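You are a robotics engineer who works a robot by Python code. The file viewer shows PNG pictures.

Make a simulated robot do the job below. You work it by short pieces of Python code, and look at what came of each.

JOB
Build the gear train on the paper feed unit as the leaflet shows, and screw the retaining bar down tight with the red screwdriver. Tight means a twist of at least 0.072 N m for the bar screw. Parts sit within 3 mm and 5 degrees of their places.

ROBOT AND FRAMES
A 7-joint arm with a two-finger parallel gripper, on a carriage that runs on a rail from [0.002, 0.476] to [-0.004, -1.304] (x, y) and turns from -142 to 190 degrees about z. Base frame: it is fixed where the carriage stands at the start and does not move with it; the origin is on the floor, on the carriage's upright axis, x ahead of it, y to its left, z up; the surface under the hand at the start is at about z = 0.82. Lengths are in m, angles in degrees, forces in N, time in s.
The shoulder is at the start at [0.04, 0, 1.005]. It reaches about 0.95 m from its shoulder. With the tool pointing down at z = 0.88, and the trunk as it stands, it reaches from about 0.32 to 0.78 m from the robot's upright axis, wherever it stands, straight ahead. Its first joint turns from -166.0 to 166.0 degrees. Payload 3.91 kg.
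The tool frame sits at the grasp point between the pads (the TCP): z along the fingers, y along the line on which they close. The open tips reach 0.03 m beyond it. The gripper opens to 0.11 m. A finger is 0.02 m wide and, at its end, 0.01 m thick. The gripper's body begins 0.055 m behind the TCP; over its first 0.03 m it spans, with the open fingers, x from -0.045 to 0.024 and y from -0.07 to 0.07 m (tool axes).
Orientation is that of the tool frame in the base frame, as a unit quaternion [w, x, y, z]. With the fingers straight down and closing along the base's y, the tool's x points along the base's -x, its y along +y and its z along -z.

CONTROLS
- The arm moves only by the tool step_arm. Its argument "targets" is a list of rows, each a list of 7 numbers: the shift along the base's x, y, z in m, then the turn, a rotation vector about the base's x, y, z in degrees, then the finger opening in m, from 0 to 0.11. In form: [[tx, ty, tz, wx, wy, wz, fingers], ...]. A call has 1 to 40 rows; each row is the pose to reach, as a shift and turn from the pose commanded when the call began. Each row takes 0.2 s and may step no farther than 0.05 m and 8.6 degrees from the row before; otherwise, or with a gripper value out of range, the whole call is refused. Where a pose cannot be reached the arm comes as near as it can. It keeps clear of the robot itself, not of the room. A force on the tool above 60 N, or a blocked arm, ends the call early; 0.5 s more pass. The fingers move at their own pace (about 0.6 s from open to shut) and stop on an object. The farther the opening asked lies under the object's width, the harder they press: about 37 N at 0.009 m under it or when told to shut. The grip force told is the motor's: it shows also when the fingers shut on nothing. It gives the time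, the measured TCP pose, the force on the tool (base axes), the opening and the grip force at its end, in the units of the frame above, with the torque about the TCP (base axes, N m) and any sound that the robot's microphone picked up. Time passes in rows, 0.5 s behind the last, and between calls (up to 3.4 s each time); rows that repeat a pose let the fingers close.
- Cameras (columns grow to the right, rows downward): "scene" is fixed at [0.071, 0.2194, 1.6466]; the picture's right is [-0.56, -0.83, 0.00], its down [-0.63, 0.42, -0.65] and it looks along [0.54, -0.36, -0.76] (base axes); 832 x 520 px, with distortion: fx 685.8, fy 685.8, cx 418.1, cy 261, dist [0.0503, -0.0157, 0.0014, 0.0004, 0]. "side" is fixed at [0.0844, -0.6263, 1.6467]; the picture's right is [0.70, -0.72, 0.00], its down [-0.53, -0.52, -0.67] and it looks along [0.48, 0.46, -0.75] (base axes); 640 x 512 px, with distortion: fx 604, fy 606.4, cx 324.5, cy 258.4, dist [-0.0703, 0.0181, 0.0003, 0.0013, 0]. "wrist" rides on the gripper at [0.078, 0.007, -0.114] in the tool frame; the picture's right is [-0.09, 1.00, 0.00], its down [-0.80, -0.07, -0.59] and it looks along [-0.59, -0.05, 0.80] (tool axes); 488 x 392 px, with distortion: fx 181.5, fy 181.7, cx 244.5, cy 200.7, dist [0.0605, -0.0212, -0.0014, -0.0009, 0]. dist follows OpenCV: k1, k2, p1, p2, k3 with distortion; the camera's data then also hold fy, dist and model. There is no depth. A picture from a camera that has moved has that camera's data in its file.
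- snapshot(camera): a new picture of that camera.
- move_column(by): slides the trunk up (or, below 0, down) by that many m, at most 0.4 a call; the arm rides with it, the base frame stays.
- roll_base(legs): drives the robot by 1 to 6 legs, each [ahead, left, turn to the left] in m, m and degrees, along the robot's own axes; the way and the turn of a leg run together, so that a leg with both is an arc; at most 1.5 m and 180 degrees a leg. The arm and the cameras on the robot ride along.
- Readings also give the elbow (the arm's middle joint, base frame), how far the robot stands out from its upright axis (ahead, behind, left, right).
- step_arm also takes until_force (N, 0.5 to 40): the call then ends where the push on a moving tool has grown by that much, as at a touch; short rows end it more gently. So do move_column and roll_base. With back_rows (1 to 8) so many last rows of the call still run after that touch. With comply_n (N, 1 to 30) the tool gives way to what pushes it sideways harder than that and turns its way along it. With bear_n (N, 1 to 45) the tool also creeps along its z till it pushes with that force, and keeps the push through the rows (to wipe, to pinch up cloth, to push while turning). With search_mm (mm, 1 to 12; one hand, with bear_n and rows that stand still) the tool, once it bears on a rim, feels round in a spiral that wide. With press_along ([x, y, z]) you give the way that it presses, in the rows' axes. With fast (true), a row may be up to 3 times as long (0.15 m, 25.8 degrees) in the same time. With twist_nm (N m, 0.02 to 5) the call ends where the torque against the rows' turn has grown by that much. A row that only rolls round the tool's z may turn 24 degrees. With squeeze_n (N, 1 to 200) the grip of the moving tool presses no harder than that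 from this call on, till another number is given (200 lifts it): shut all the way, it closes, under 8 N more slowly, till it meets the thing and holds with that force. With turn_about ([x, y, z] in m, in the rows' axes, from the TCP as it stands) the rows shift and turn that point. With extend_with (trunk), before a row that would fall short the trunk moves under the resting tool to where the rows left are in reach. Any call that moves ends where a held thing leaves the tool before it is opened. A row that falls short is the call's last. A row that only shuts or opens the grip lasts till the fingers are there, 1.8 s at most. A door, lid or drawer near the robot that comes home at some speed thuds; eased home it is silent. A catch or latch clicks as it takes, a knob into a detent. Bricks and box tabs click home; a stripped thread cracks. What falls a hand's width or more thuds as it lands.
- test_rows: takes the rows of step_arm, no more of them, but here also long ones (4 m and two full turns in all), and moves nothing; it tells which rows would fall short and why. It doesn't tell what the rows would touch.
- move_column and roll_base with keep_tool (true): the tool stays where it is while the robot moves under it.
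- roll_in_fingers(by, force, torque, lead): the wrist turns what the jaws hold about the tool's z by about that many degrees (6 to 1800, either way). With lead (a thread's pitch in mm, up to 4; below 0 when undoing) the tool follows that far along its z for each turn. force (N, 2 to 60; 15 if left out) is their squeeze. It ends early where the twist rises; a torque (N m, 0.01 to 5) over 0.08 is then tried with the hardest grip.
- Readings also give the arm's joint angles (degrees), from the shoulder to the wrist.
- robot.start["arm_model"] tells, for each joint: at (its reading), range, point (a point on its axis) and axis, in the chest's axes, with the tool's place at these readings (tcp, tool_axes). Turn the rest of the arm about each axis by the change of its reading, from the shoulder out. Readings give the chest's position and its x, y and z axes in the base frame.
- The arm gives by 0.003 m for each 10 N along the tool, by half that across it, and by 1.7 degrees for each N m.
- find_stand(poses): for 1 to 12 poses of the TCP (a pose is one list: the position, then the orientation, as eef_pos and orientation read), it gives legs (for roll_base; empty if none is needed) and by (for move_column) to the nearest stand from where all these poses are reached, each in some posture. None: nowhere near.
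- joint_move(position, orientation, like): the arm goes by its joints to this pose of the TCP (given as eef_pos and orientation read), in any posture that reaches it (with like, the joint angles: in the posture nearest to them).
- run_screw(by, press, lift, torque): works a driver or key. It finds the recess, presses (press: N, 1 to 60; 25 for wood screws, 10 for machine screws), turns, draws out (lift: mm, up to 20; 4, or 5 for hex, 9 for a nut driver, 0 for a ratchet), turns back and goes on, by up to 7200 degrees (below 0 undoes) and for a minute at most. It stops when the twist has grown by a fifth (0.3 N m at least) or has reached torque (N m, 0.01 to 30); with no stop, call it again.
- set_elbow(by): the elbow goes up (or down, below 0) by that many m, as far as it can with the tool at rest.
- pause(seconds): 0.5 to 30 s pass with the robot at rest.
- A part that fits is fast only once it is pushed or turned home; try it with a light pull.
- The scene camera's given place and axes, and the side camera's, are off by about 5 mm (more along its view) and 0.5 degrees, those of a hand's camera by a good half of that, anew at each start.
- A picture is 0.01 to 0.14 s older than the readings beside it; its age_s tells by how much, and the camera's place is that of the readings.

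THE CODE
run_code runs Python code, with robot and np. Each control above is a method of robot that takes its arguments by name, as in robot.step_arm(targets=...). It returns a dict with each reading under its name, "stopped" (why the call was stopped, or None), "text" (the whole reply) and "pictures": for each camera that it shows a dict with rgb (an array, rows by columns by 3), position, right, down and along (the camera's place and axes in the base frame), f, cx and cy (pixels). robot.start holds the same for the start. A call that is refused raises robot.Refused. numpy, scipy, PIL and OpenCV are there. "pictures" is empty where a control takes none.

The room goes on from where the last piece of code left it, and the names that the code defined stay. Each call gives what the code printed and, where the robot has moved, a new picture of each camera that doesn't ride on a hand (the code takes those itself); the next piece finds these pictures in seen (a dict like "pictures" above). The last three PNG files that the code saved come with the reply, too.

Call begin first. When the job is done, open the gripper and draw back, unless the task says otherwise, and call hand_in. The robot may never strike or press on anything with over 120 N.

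Request:
begin()

```text
The code runs in /workdir/runs/start0.
time: 0.0
eef_pos: [0.4762, -0.234, 1.1581]
orientation: [0.0, 0.0, 1.0, 0.0]
force: [0.7, -0.8, 0.3]
wrist_torque: [-0.03, 0.0, 0.01]
width: 0.11
grip_force: 0.0
joint angles: [19.8, 15.0, -10.8, 81.1, 2.8, 84.2, -30.6]
elbow: [0.1633, -0.0488, 1.3605]
trunk travel left (down, up): [-0.45, 0.14]
robot x, y, heading: [-0.0004, -0.0017, 0.1]
stands out: [0.53, 0.209, 0.687, 1.514]
chest position: [-0.0003, -0.0, 1.0049]
chest axes: [[1.0, 0.0, 0.0], [0.0, 1.0, 0.0], [0.0, 0.0, 1.0]]
at 0 s; pictures: scene, side
```

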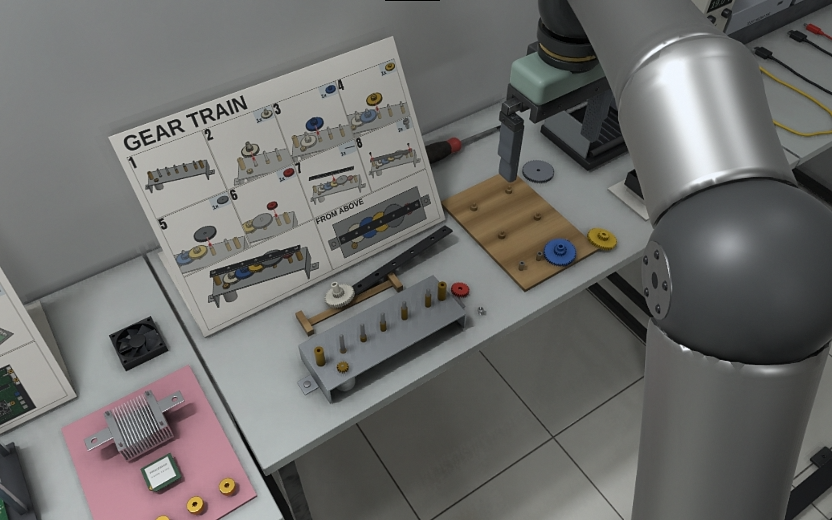

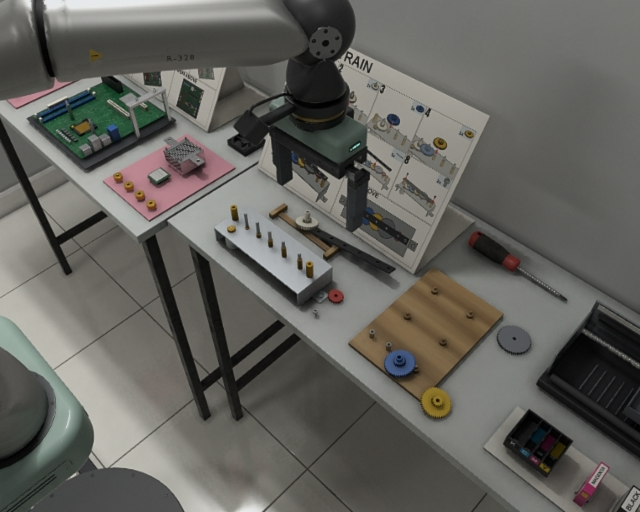

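```python
from PIL import Image
import cv2, json
print(robot.start.keys())
for k,v in robot.start.items():
    if k!='pictures': print(k, v)
for c,p in robot.start['pictures'].items():
    print(c,{k:v for k,v in p.items() if k!='rgb'})
def crop(img,box,s,name):
    im=Image.fromarray(img).crop(box)
    im=im.resize((int(im.width*s),int(im.height*s)),Image.LANCZOS); im.save(name)
sc=robot.start['pictures']['scene']['rgb']
crop(sc,(100,20,460,345),3.5,'a.png')
crop(sc,(280,130,640,420),3.5,'b.png')
w=robot.snapshot(camera='wrist')
print(w.keys())
print({k:v for k,v in w['pictures']['wrist'].items() if k!='rgb'})
crop(w['pictures']['wrist']['rgb'],(0,0,488,392),2.5,'c.png')
```

```text
dict_keys(['stopped', 'text', 'time', 'eef_pos', 'orientation', 'force', 'wrist_torque', 'width', 'grip_force', 'joint angles', 'elbow', 'trunk travel left (down, up)', 'robot x, y, heading', 'stands out', 'chest position', 'chest axes', 'pictures', 'arm_model'])
stopped None
text time: 0.0
eef_pos: [0.4762, -0.234, 1.1581]
orientation: [0.0, 0.0, 1.0, 0.0]
force: [0.7, -0.8, 0.3]
wrist_torque: [-0.03, 0.0, 0.01]
width: 0.11
grip_force: 0.0
joint angles: [19.8, 15.0, -10.8, 81.1, 2.8, 84.2, -30.6]
elbow: [0.1633, -0.0488, 1.3605]
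trunk travel left (down, up): [-0.45, 0.14]
robot x, y, heading: [-0.0004, -0.0017, 0.1]
stands out: [0.53, 0.209, 0.687, 1.514]
chest position: [-0.0003, -0.0, 1.0049]
chest axes: [[1.0, 0.0, 0.0], [0.0, 1.0, 0.0], [0.0, 0.0, 1.0]]
time 0.0
eef_pos [0.4762, -0.234, 1.1581]
orientation [0.0, 0.0, 1.0, 0.0]
force [0.7, -0.8, 0.3]
wrist_torque [-0.03, 0.0, 0.01]
width 0.11
grip_force 0.0
joint angles [19.8, 15.0, -10.8, 81.1, 2.8, 84.2, -30.6]
elbow [0.1633, -0.0488, 1.3605]
trunk travel left (down, up) [-0.45, 0.14]
robot x, y, heading [-0.0004, -0.0017, 0.1]
stands out [0.53, 0.209, 0.687, 1.514]
chest position [-0.0003, -0.0, 1.0049]
chest axes [[1.0, 0.0, 0.0], [0.0, 1.0, 0.0], [0.0, 0.0, 1.0]]
arm_model {'at': [19.79, 14.98, -10.84, 81.07, 2.8, 84.19, -30.58], 'range': [[-164.0, 164.0], [-84.0, 118.0], [-147.0, 147.0], [2.0, 147.0], [-164.0, 164.0], [-115.0, 115.0], [-172.0, 172.0]], 'point': [[0.04, 0.0, -0.16], [0.04, 0.0, 0.0], [0.0677, -0.01, 0.1101], [0.1638, -0.0521, 0.3575], [0.2667, -0.1107, 0.3834], [0.4764, -0.2345, 0.3588], [0.4764, -0.2345, 0.2888]], 'axis': [[0.0, 0.0, -1.0], [0.3386, 0.9409, 0.0], [0.2432, -0.0875, 0.966], [0.5035, 0.8626, -0.0486], [0.8568, -0.5057, -0.1008], [0.5083, 0.8612, 0.0], [0.0004, -0.0002, -1.0]], 'slides': [False, False, False, False, False, False, False], 'tcp': [0.4765, -0.2345, 0.1538], 'tool_axes': [[-1.0, -0.0005, -0.0004], [-0.0005, 1.0, -0.0002], [0.0004, -0.0002, -1.0]]}
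scene {'position': array([0.071 , 0.2194, 1.6466]), 'right': array([-0.5575, -0.8302,  0.    ]), 'down': array([-0.6323,  0.4246, -0.648 ]), 'along': array([ 0.5379, -0.3613, -0.7616]), 'f': 685.8, 'cx': 418.1, 'cy': 261.0, 'fy': 685.8, 'dist': array([ 0.0503, -0.0157,  0.0014,  0.0004,  0.    ]), 'model': 'radial', 'age_s': 0.096}
wrist {'position': array([ 0.397 , -0.2293,  1.2718]), 'right': array([8.700e-02, 9.962e-01, 2.000e-04]), 'down': array([ 0.7994, -0.0699,  0.5967]), 'along': array([ 0.5945, -0.0518, -0.8025]), 'f': 181.5, 'cx': 244.5, 'cy': 200.7, 'fy': 181.7, 'dist': array([ 0.0605, -0.0212, -0.0014, -0.0009,  0.    ]), 'model': 'radial', 'age_s': 0.028}
side {'position': array([ 0.0844, -0.6263,  1.6467]), 'right': array([ 0.6978, -0.7163,  0.    ]), 'down': array([-0.5342, -0.5204, -0.6662]), 'along': array([ 0.4772,  0.4649, -0.7457]), 'f': 604.0, 'cx': 324.5, 'cy': 258.4, 'fy': 606.4, 'dist': array([-0.0703,  0.0181,  0.0003,  0.0013,  0.    ]), 'model': 'radial', 'age_s': 0.107}
dict_keys(['stopped', 'text', 'taken', 'pictures'])
{'position': array([ 0.397 , -0.2293,  1.2718]), 'right': array([8.700e-02, 9.962e-01, 2.000e-04]), 'down': array([ 0.7994, -0.0699,  0.5967]), 'along': array([ 0.5945, -0.0518, -0.8025]), 'f': 181.5, 'cx': 244.5, 'cy': 200.7, 'fy': 181.7, 'dist': array([ 0.0605, -0.0212, -0.0014, -0.0009,  0.    ]), 'model': 'radial', 'age_s': 0.028}
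at 0 s; pictures: a.png, b.png, c.png
```

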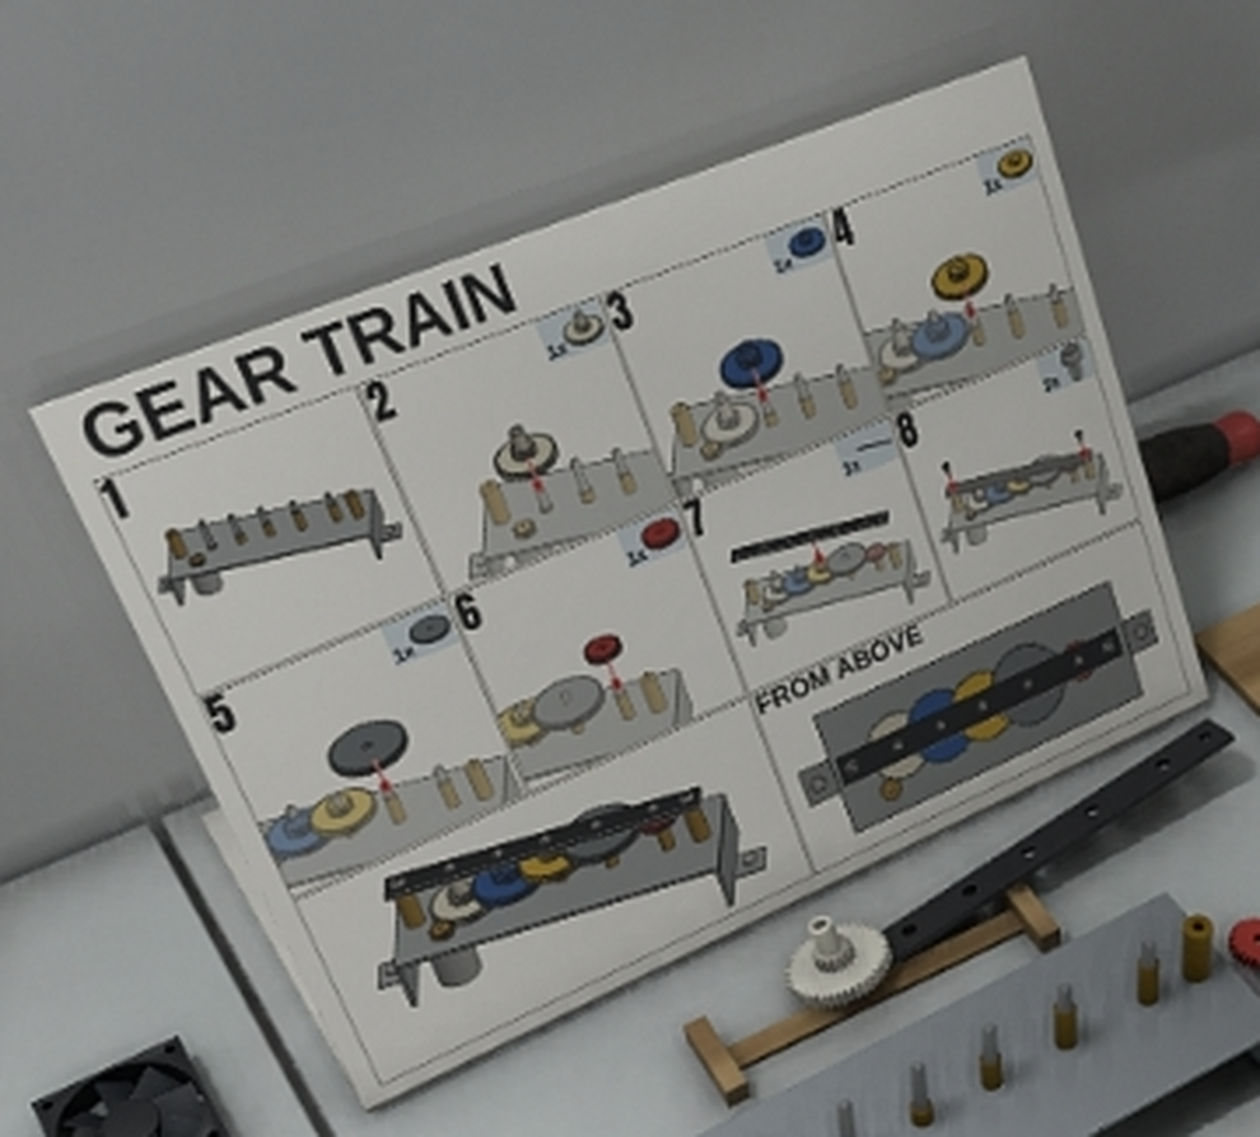

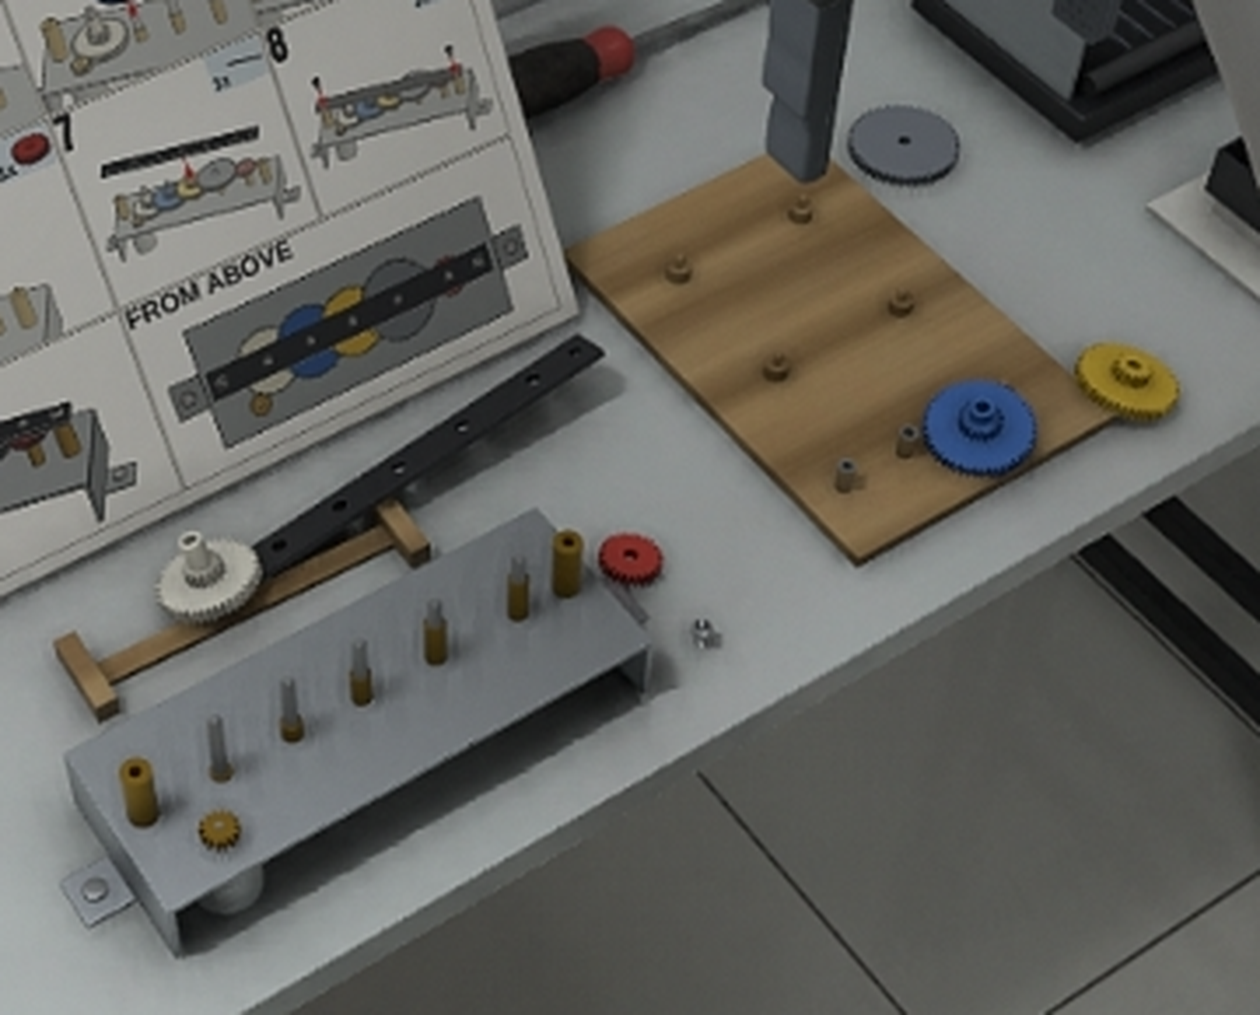

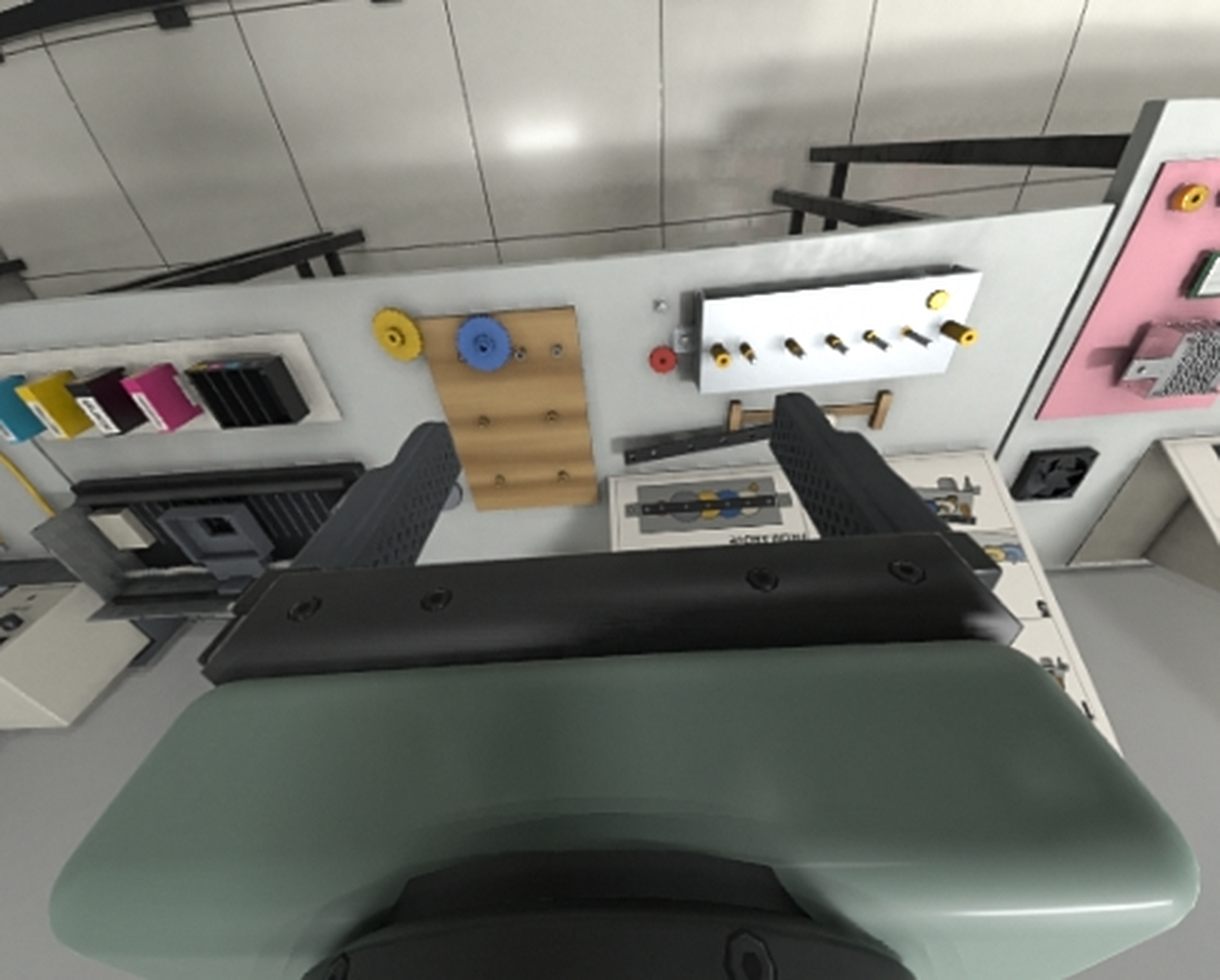

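```python
sd=robot.start['pictures']['side']['rgb']
crop(sd,(200,170,420,340),6,'a.png')
crop(sd,(330,210,600,430),5,'b.png')
crop(sd,(300,40,500,280),5,'c.png')
from scipy.spatial.transform import Rotation as Rot
def camK(p): return np.array([[p['f'],0,p['cx']],[0,p.get('fy',p['f']),p['cy']],[0,0,1.]])
def camR(p):
    R=np.array([p['right'],p['down'],p['along']],float)
    u,s,vt=np.linalg.svd(R); return u@vt
def proj(p,X):
    X=np.atleast_2d(np.array(X,float)); Xc=(X-p['position'])@camR(p).T
    uv,_=cv2.projectPoints(Xc,np.zeros(3),np.zeros(3),camK(p),np.array(p['dist'],float))
    return uv.reshape(-1,2)
def ray(p,uv):
    n=cv2.undistortPointsIter(np.array(uv,float).reshape(-1,1,2),camK(p),np.array(p['dist'],float),None,None,(3,50,1e-9)).reshape(-1,2)
    d=np.c_[n,np.ones(len(n))]@camR(p)
    return d/np.linalg.norm(d,axis=1,keepdims=True)
def onz(p,uv,z):
    d=ray(p,uv); t=(z-p['position'][2])/d[:,2]
    return p['position']+d*t[:,None]
def tri(obs):
    A=np.zeros((3,3));b=np.zeros(3)
    for p,uv in obs:
        d=ray(p,uv)[0];M=np.eye(3)-np.outer(d,d);A+=M;b+=M@p['position']
    X=np.linalg.solve(A,b)
    return X,[np.round(proj(p,X)[0]-np.array(uv),1) for p,uv in obs]
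S0=robot.start['pictures']['scene'];D0=robot.start['pictures']['side'];W0=w['pictures']['wrist']
np.set_printoptions(precision=4,suppress=True,linewidth=150)
for n,a,b,c in [('red',(460,289),(336,296),(265,144)),('blue',(560.5,246),(399,358),(193.5,138)),('yellow',(603.5,234.5),(437,399),(157.5,134)),('gray',(538,170),(514,339),None),('postR',(442,284),(309.5,264),(289,144)),('postL',(318.5,350),(233.5,207),(387,135)),('white',(334.5,284),(307,212),None)]:
    o=[(S0,a),(D0,b)]+([(W0,c)] if c else [])
    print(n,*tri(o))
```

```text
red [ 0.5611 -0.1907  0.8289] [array([2.7, 2.4]), array([ 0.5, -0.5]), array([0.8, 1.6])]
blue [ 0.5261 -0.3556  0.8545] [array([3.2, 2.9]), array([-0.2, -1.1]), array([0.6, 2.4])]
yellow [ 0.5153 -0.4379  0.8425] [array([3. , 1.9]), array([-0.9, -0.4]), array([1. , 2.6])]
gray [ 0.7022 -0.4601  0.8281] [array([0.8, 1.6]), array([ 1.1, -1.6])]
postR [ 0.5447 -0.1446  0.8891] [array([3.2, 3.2]), array([ 0.7, -0.7]), array([1. , 2.1])]
postL [0.5456 0.0522 0.8884] [array([2.8, 3.5]), array([ 1.2, -0.4]), array([1.4, 1.8])]
white [ 0.6548 -0.0276  0.8577] [array([1.3, 2.4]), array([ 1.2, -1.8])]
at 0 s; pictures: a.png, b.png, c.png
```

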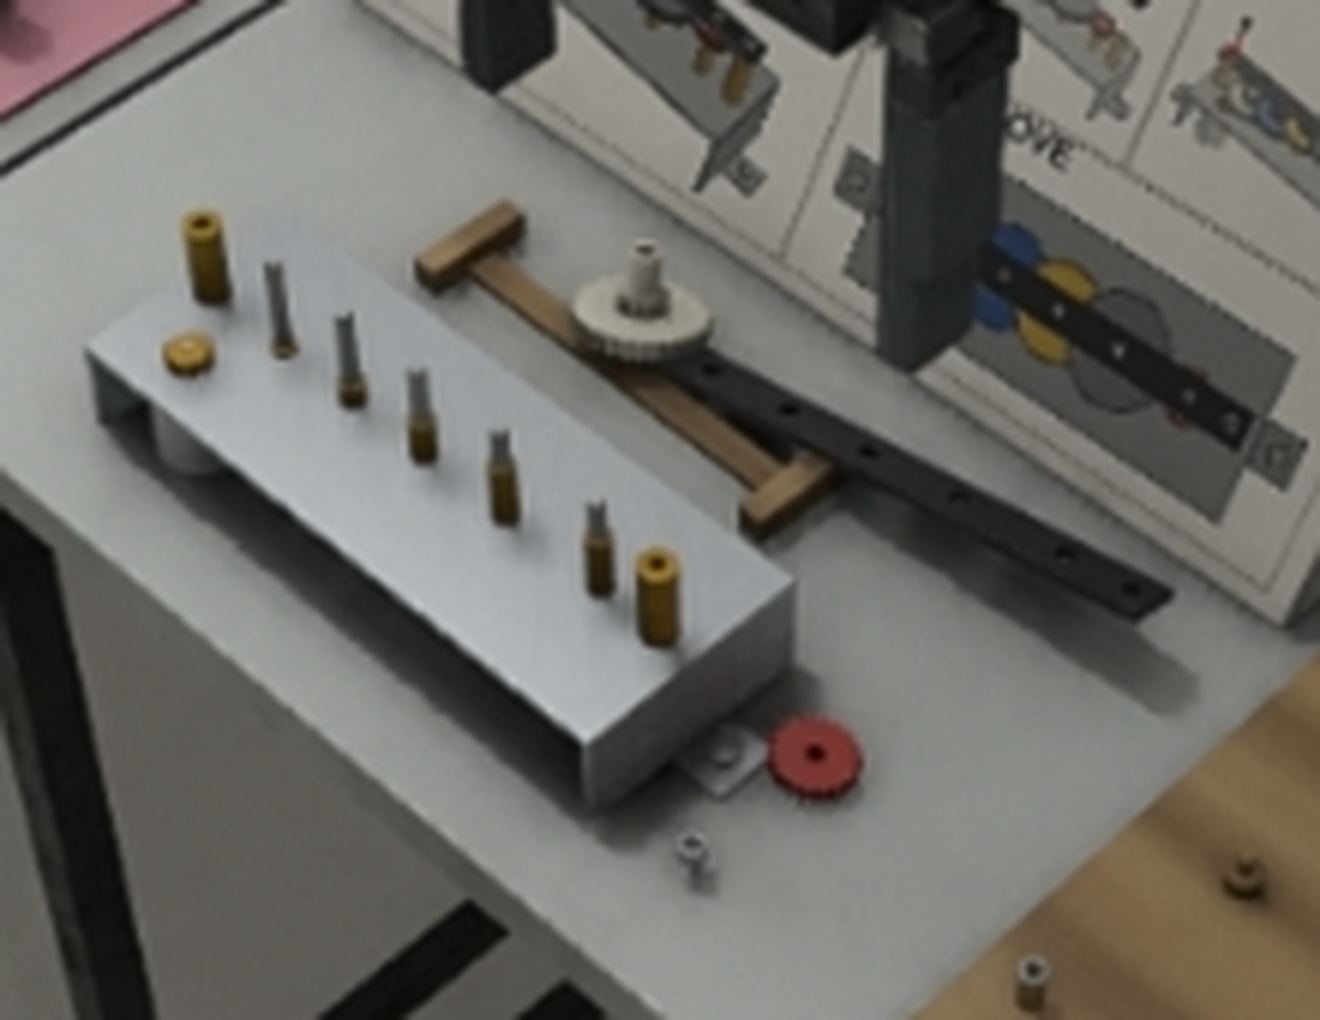

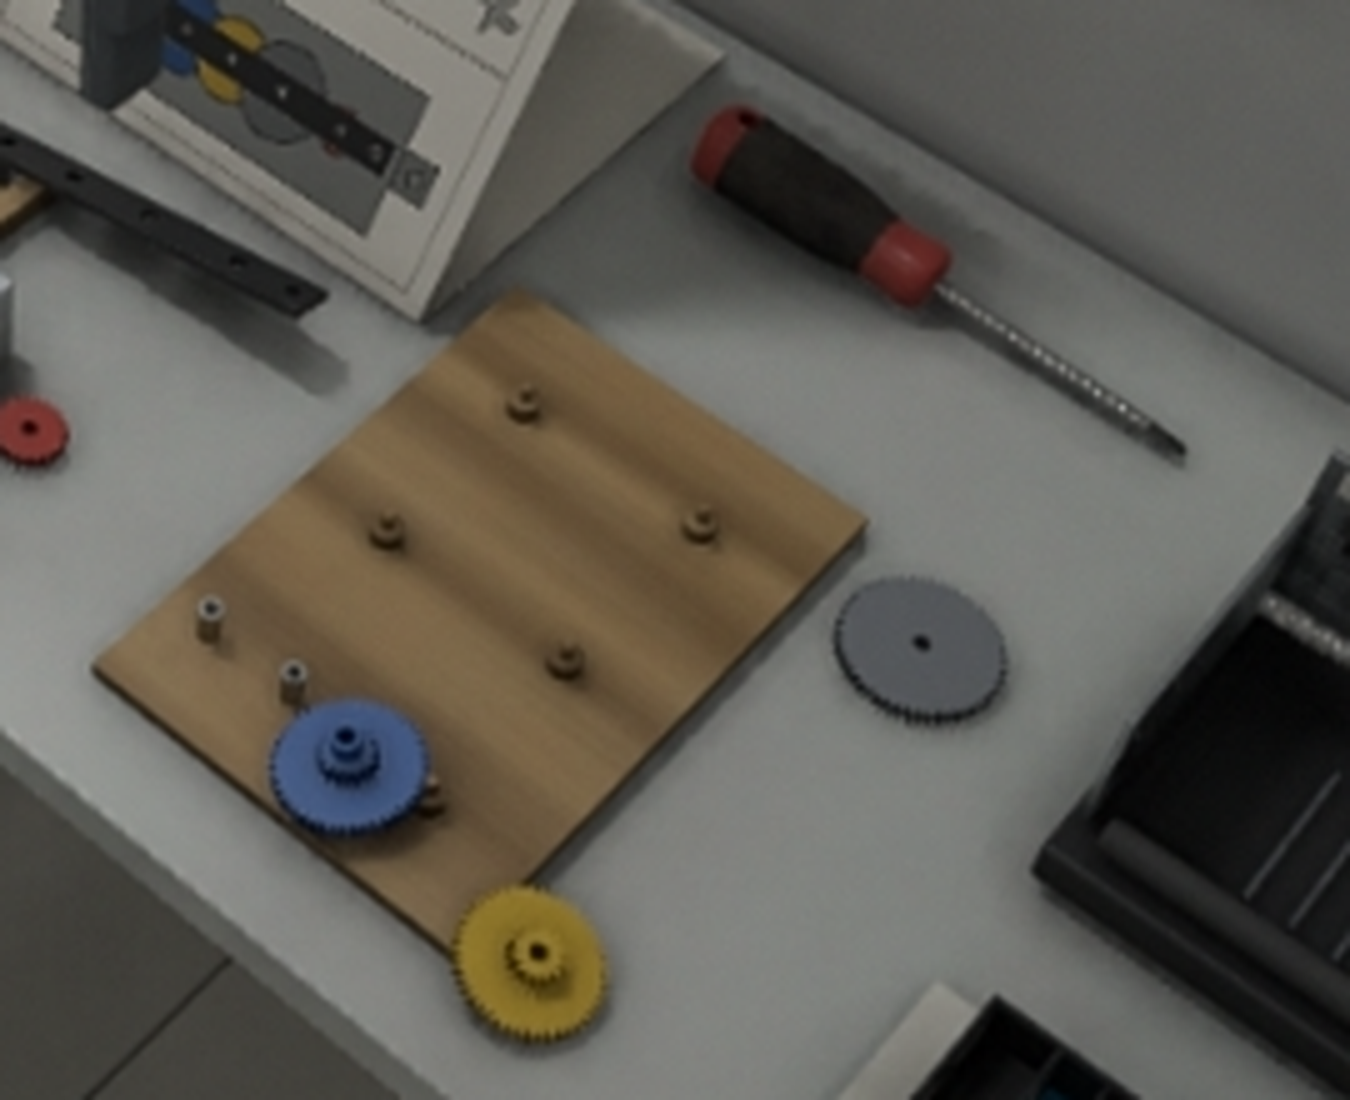

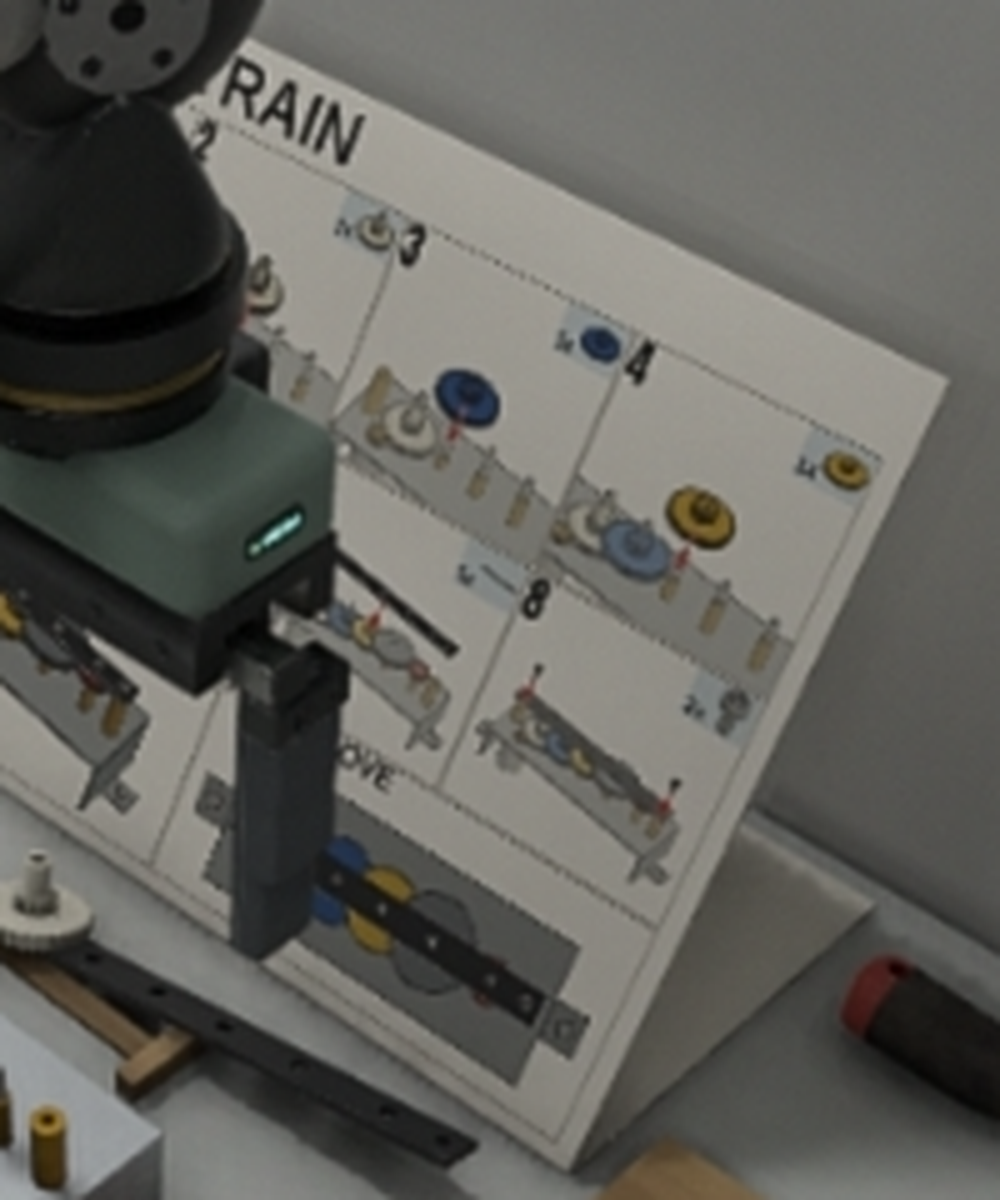

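```python
for n,a,b in [('leaf TR',(393,37),(489,116)),('leaf BR',(446,220),(414,274)),('leaf BL',(205,336),(259,169)),('board1',(441,202),(434,268)),('board2',(526,290),(349,343.5)),('sd collar',(454,145),(511,263)),('screw tab',(480.5,310),(315.3,311.3)),('holder1',(522,263.5),(372,331.5)),('holder2',(539.5,253.5),(388.5,344.5)),('bar end hole',(445,230),(388.5,268))]:
    print(n,*tri([(S0,a),(D0,b)]))
print(onz(D0,[(470,238),(567,300),(600,303),(537,383),(500,225),(640,305),(170,222),(490,512)],0.825))
print(onz(S0,[(109,137)],1.06))
```

```text
leaf TR [ 0.8412 -0.2542  1.0893] [array([0.4, 1.2]), array([ 0.5, -1. ])]
leaf BR [ 0.6944 -0.2556  0.8288] [array([0.5, 1. ]), array([ 0.6, -0.8])]
leaf BL [0.6983 0.1618 0.8263] [array([1.4, 2.6]), array([ 1. , -1.7])]
board1 [ 0.7318 -0.2724  0.8291] [array([0.8, 1.5]), array([ 0.9, -1.3])]
board2 [ 0.5077 -0.2717  0.8276] [array([1. , 1.6]), array([ 1. , -1.4])]
sd collar [ 0.8296 -0.3692  0.8393] [array([0.6, 1.3]), array([ 0.8, -1.2])]
screw tab [ 0.5131 -0.1895  0.8325] [array([1.1, 1.8]), array([ 1.1, -1.4])]
holder1 [ 0.542  -0.2897  0.8439] [array([0.9, 1.6]), array([ 1. , -1.4])]
holder2 [ 0.542  -0.3249  0.844 ] [array([1.1, 1.8]), array([ 1.2, -1.7])]
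bar end hole [ 0.6566 -0.2265  0.8544] [array([0.9, 1.6]), array([ 0.9, -1.4])]
[[ 0.8387 -0.2748  0.825 ]
 [ 0.8347 -0.4827  0.825 ]
 [ 0.8693 -0.5279  0.825 ]
 [ 0.6553 -0.5311  0.825 ]
 [ 0.9081 -0.2964  0.825 ]
 [ 0.9147 -0.5812  0.825 ]
 [ 0.4686  0.1664  0.825 ]
 [ 0.4392 -0.5907  0.825 ]]
[[0.8892 0.1586 1.06  ]]
at 0 s; pictures: none, as the robot has not moved
```

```python
def q2R(q): return Rot.from_quat([q[1],q[2],q[3],q[0]]).as_matrix()
def R2q(R):
    q=Rot.from_matrix(R).as_quat(); return [q[3],q[0],q[1],q[2]]
RD=np.diag([-1.,1,-1])
def Rz(a): return Rot.from_euler('z',a,degrees=True).as_matrix()
def Ry(a): return Rot.from_euler('y',a,degrees=True).as_matrix()
def Rx(a): return Rot.from_euler('x',a,degrees=True).as_matrix()
class St: pass
st=St(); st.p=np.array(robot.start['eef_pos']); st.R=q2R(robot.start['orientation']); st.cp=st.p.copy(); st.cR=st.R.copy(); st.w=0.11; st.last=robot.start
def upd(r,cp=None,cR=None):
    st.last=r; st.p=np.array(r['eef_pos']); st.R=q2R(r['orientation'])
    if cp is None or r['stopped']: st.cp=st.p.copy(); st.cR=st.R.copy()
    else: st.cp=np.array(cp,float); st.cR=cR.copy()
def rep(r=None):
    r=r or st.last
    e=Rot.from_matrix(q2R(r['orientation'])@RD.T).as_rotvec(degrees=True)
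    print('t',r['time'],'p',r['eef_pos'],'rot',np.round(e,2),'F',r['force'],'T',r['wrist_torque'],'w',r['width'],'g',r['grip_force'],'stop',r['stopped'], r.get('sound',''))
def rows_to(p,R,w,step=0.03,astep=7,hold=0,n=None):
    d=np.array(p,float)-st.cp; rv=Rot.from_matrix(R@st.cR.T).as_rotvec(degrees=True)
    n=n or max(1,int(np.ceil(max(np.linalg.norm(d)/step,np.linalg.norm(rv)/astep)-1e-9)))
    rows=[list(map(float,[*(d*i/n),*(rv*i/n),w])) for i in range(1,n+1)]
    return rows+[rows[-1]]*hold
def go(p=None,R=None,w=None,step=0.03,astep=7,hold=0,quiet=False,n=None,**kw):
    p=st.cp if p is None else np.array(p,float); R=st.cR if R is None else R
    w=st.w if w is None else w
    rows=rows_to(p,R,w,step,astep,hold,n)
    if len(rows)>40:
        d=p-st.cp; rv=Rot.from_matrix(R@st.cR.T).as_rotvec()
        r=go(st.cp+d/2,Rot.from_rotvec(rv/2).as_matrix()@st.cR,w,step,astep,0,True,**kw)
        if r['stopped']: rep(r); return r
        return go(p,R,w,step,astep,hold,quiet,**kw)
    r=robot.step_arm(targets=rows,**kw); st.w=w; upd(r,p,R)
    if not quiet or r['stopped']: rep(r)
    return r
shots=[]
def snap(cam='wrist'):
    p=robot.snapshot(camera=cam)['pictures'][cam]
    p['tp']=st.p.copy(); p['tR']=st.R.copy(); p['cam']=cam; p['w']=st.last['width']; shots.append(p); p['id']=len(shots)-1
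    return p
def show(p,name,box=None,s=2.5):
    img=p['rgb']; box=box or (0,0,img.shape[1],img.shape[0]); crop(img,box,s,name)
r=go([0.56,-0.05,1.0],RD)
print(r['text'])
a=snap(); show(a,'a.png',(60,0,460,260),3.3)
go([0.56,-0.2,0.97]); b=snap(); show(b,'b.png',(60,0,460,260),3.3)
go([0.56,-0.36,0.94]); c=snap(); show(c,'c.png',(60,0,460,260),3.3)
```

```text
t 2.2 p [0.56, -0.0514, 0.9982] rot [-0.11  0.    0.  ] F [0.2, -0.3, 0.8] T [0.01, 0.01, -0.01] w 0.11 g 0.0 stop None 
time: 2.2
eef_pos: [0.56, -0.0514, 0.9982]
orientation: [0.0, 0.0, 1.0, -0.001]
force: [0.2, -0.3, 0.8]
wrist_torque: [0.01, 0.01, -0.01]
width: 0.11
grip_force: 0.0
joint angles: [2.8, 23.7, -3.7, 94.2, 1.6, 62.2, -6.9]
elbow: [0.227, -0.0097, 1.3384]
joints allow a turn about the tool's z of: [220.0, -210.0]
trunk travel left (down, up): [-0.45, 0.14]
robot x, y, heading: [-0.0005, -0.0017, 0.1]
stands out: [0.607, 0.209, 0.687, 1.514]
chest position: [-0.0005, -0.0, 1.0049]
chest axes: [[1.0, 0.0, 0.0001], [0.0, 1.0, 0.0], [-0.0001, 0.0, 1.0]]
t 3.9 p [0.5608, -0.2007, 0.9699] rot [0.   0.   0.11] F [-0.5, -0.1, 1.0] T [-0.01, 0.01, 0.02] w 0.11 g 0.0 stop None 
t 5.6 p [0.5597, -0.3605, 0.9404] rot [0.   0.   0.11] F [-0.2, 0.1, -0.1] T [-0.03, 0.03, -0.01] w 0.11 g 0.0 stop None
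at 6 s; pictures: scene, side, a.png, b.png, c.png
```

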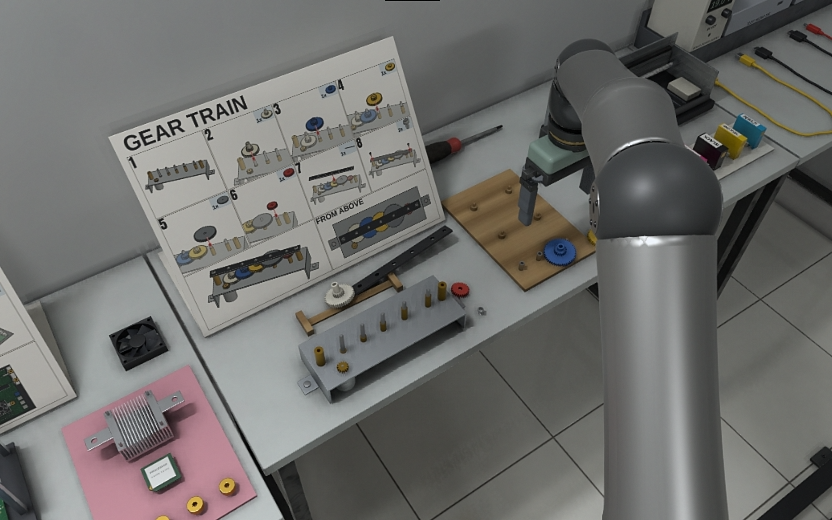

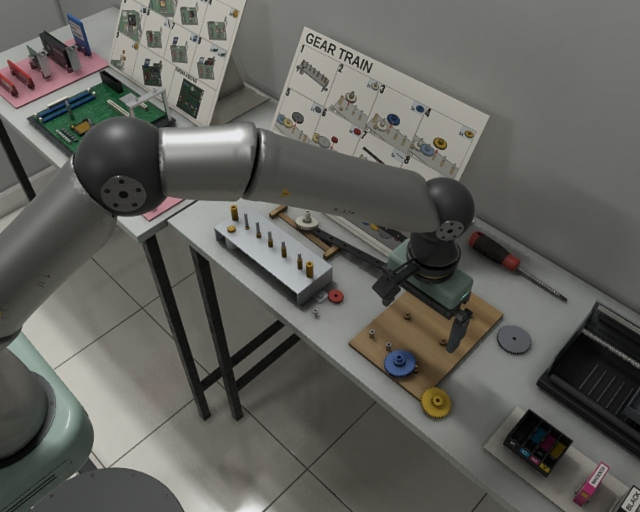

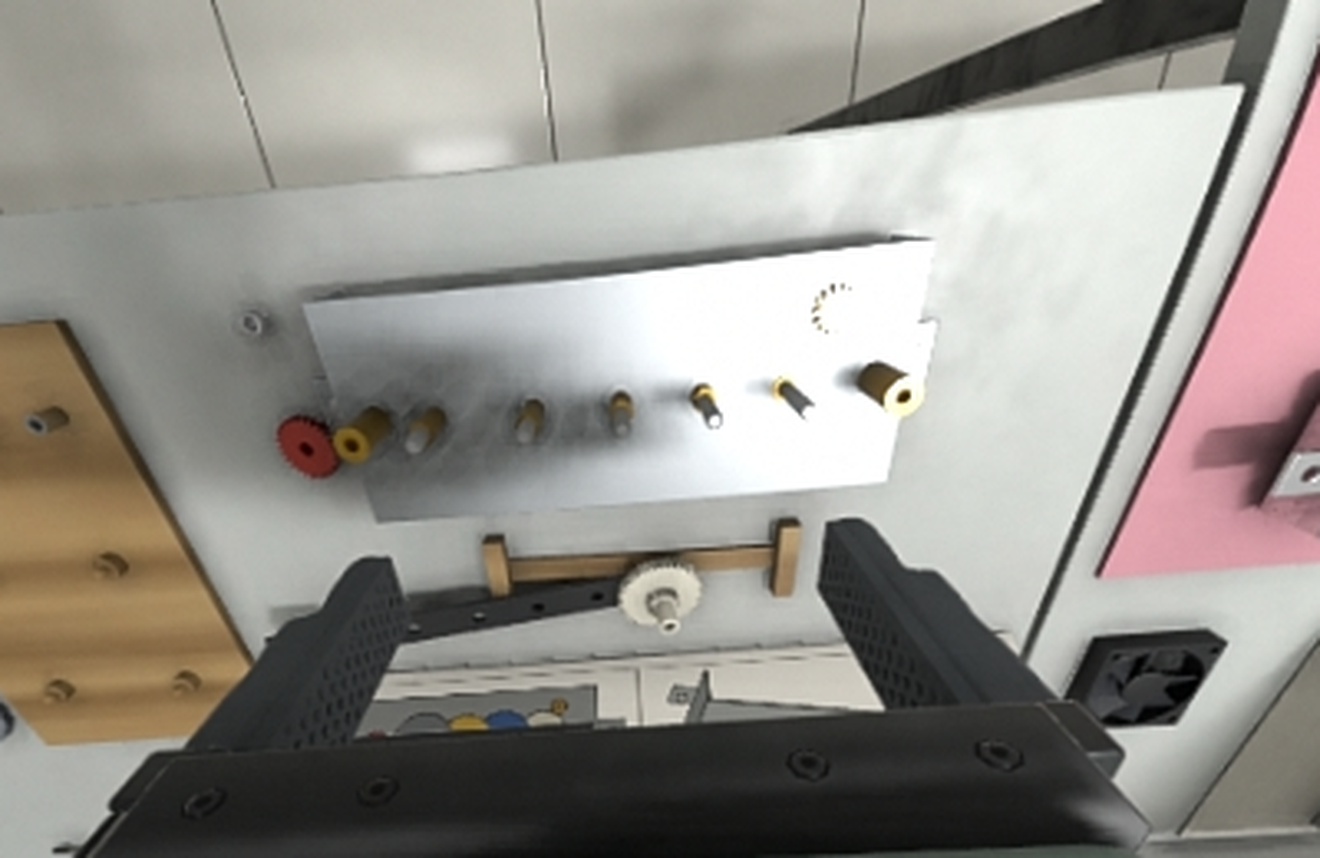

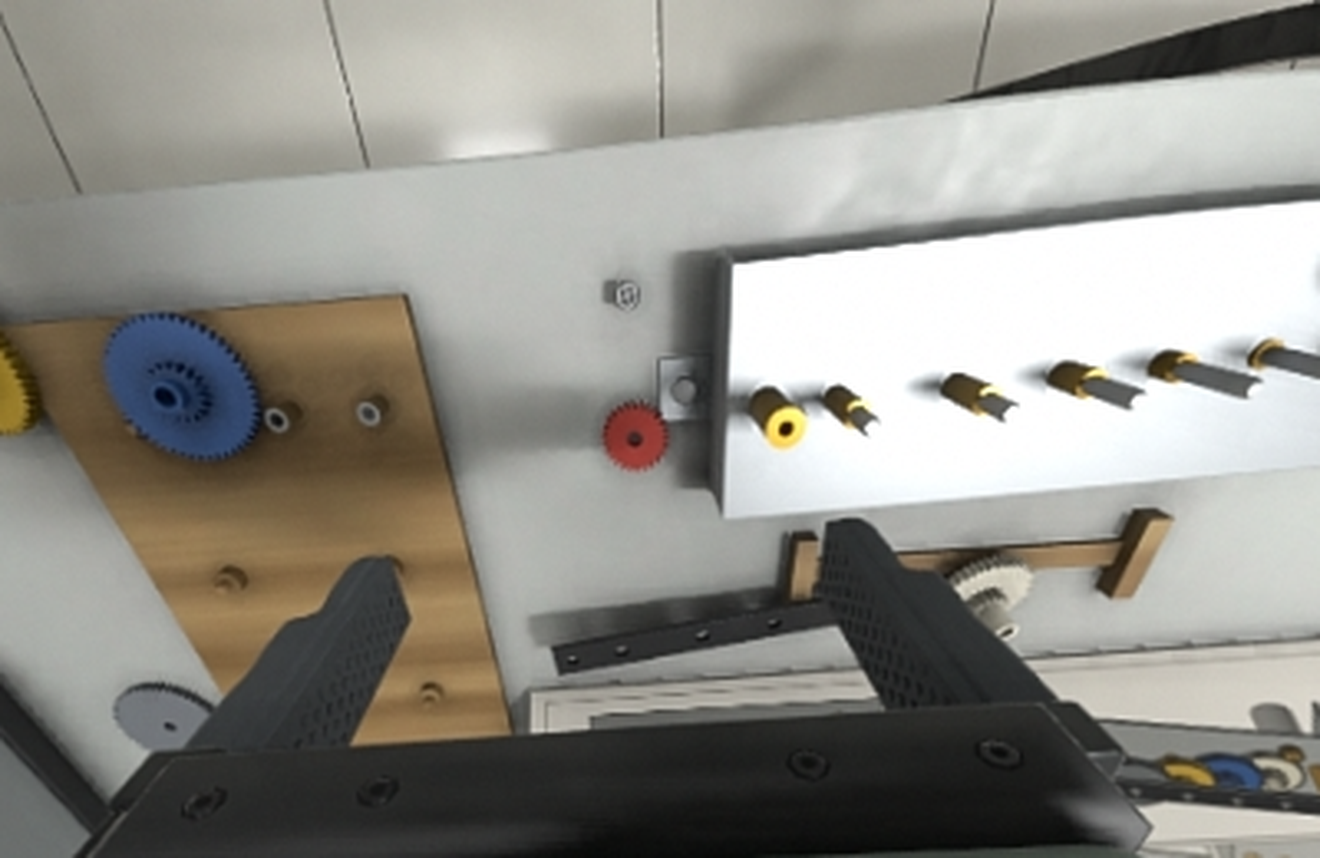

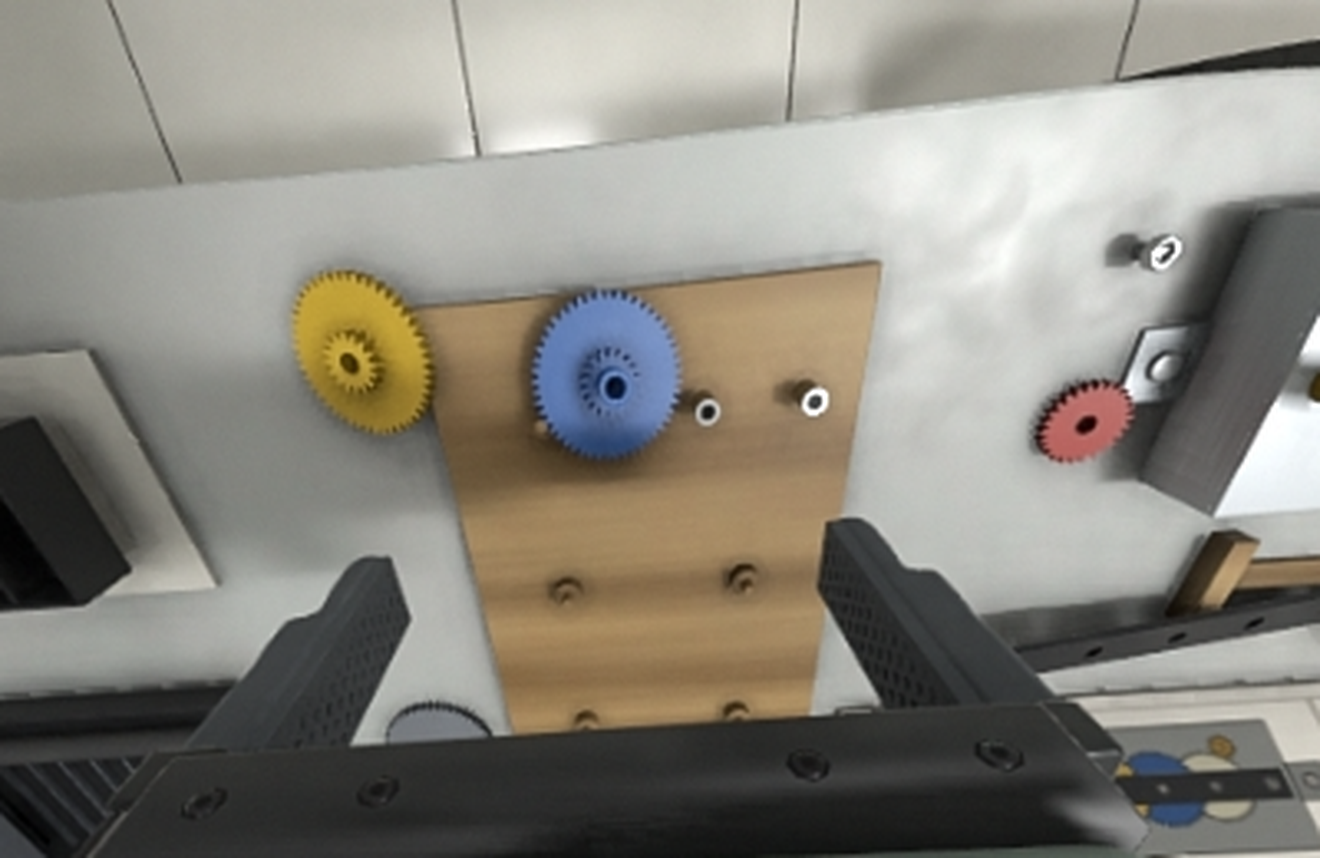

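```python
show(c,'a.png',(210,70,330,150),10)
show(b,'b.png',(210,60,330,150),10)
R30=Ry(-35)@RD
print(R30)
print(robot.test_rows(targets=rows_to([0.61,-0.34,0.92],R30,0.11))['text'])
go([0.61,-0.34,0.92],R30); d=snap(); show(d,'c.png',(60,0,460,260),3.3)
```

```text
[[-0.8192  0.      0.5736]
 [ 0.      1.      0.    ]
 [-0.5736  0.     -0.8192]]
every row is in reach
t 7.1 p [0.6091, -0.3402, 0.9213] rot [ -0.12 -35.02   0.12] F [0.0, 0.4, 1.0] T [-0.01, -0.04, 0.0] w 0.11 g 0.1 stop None
at 7 s; pictures: scene, side, a.png, b.png, c.png
```

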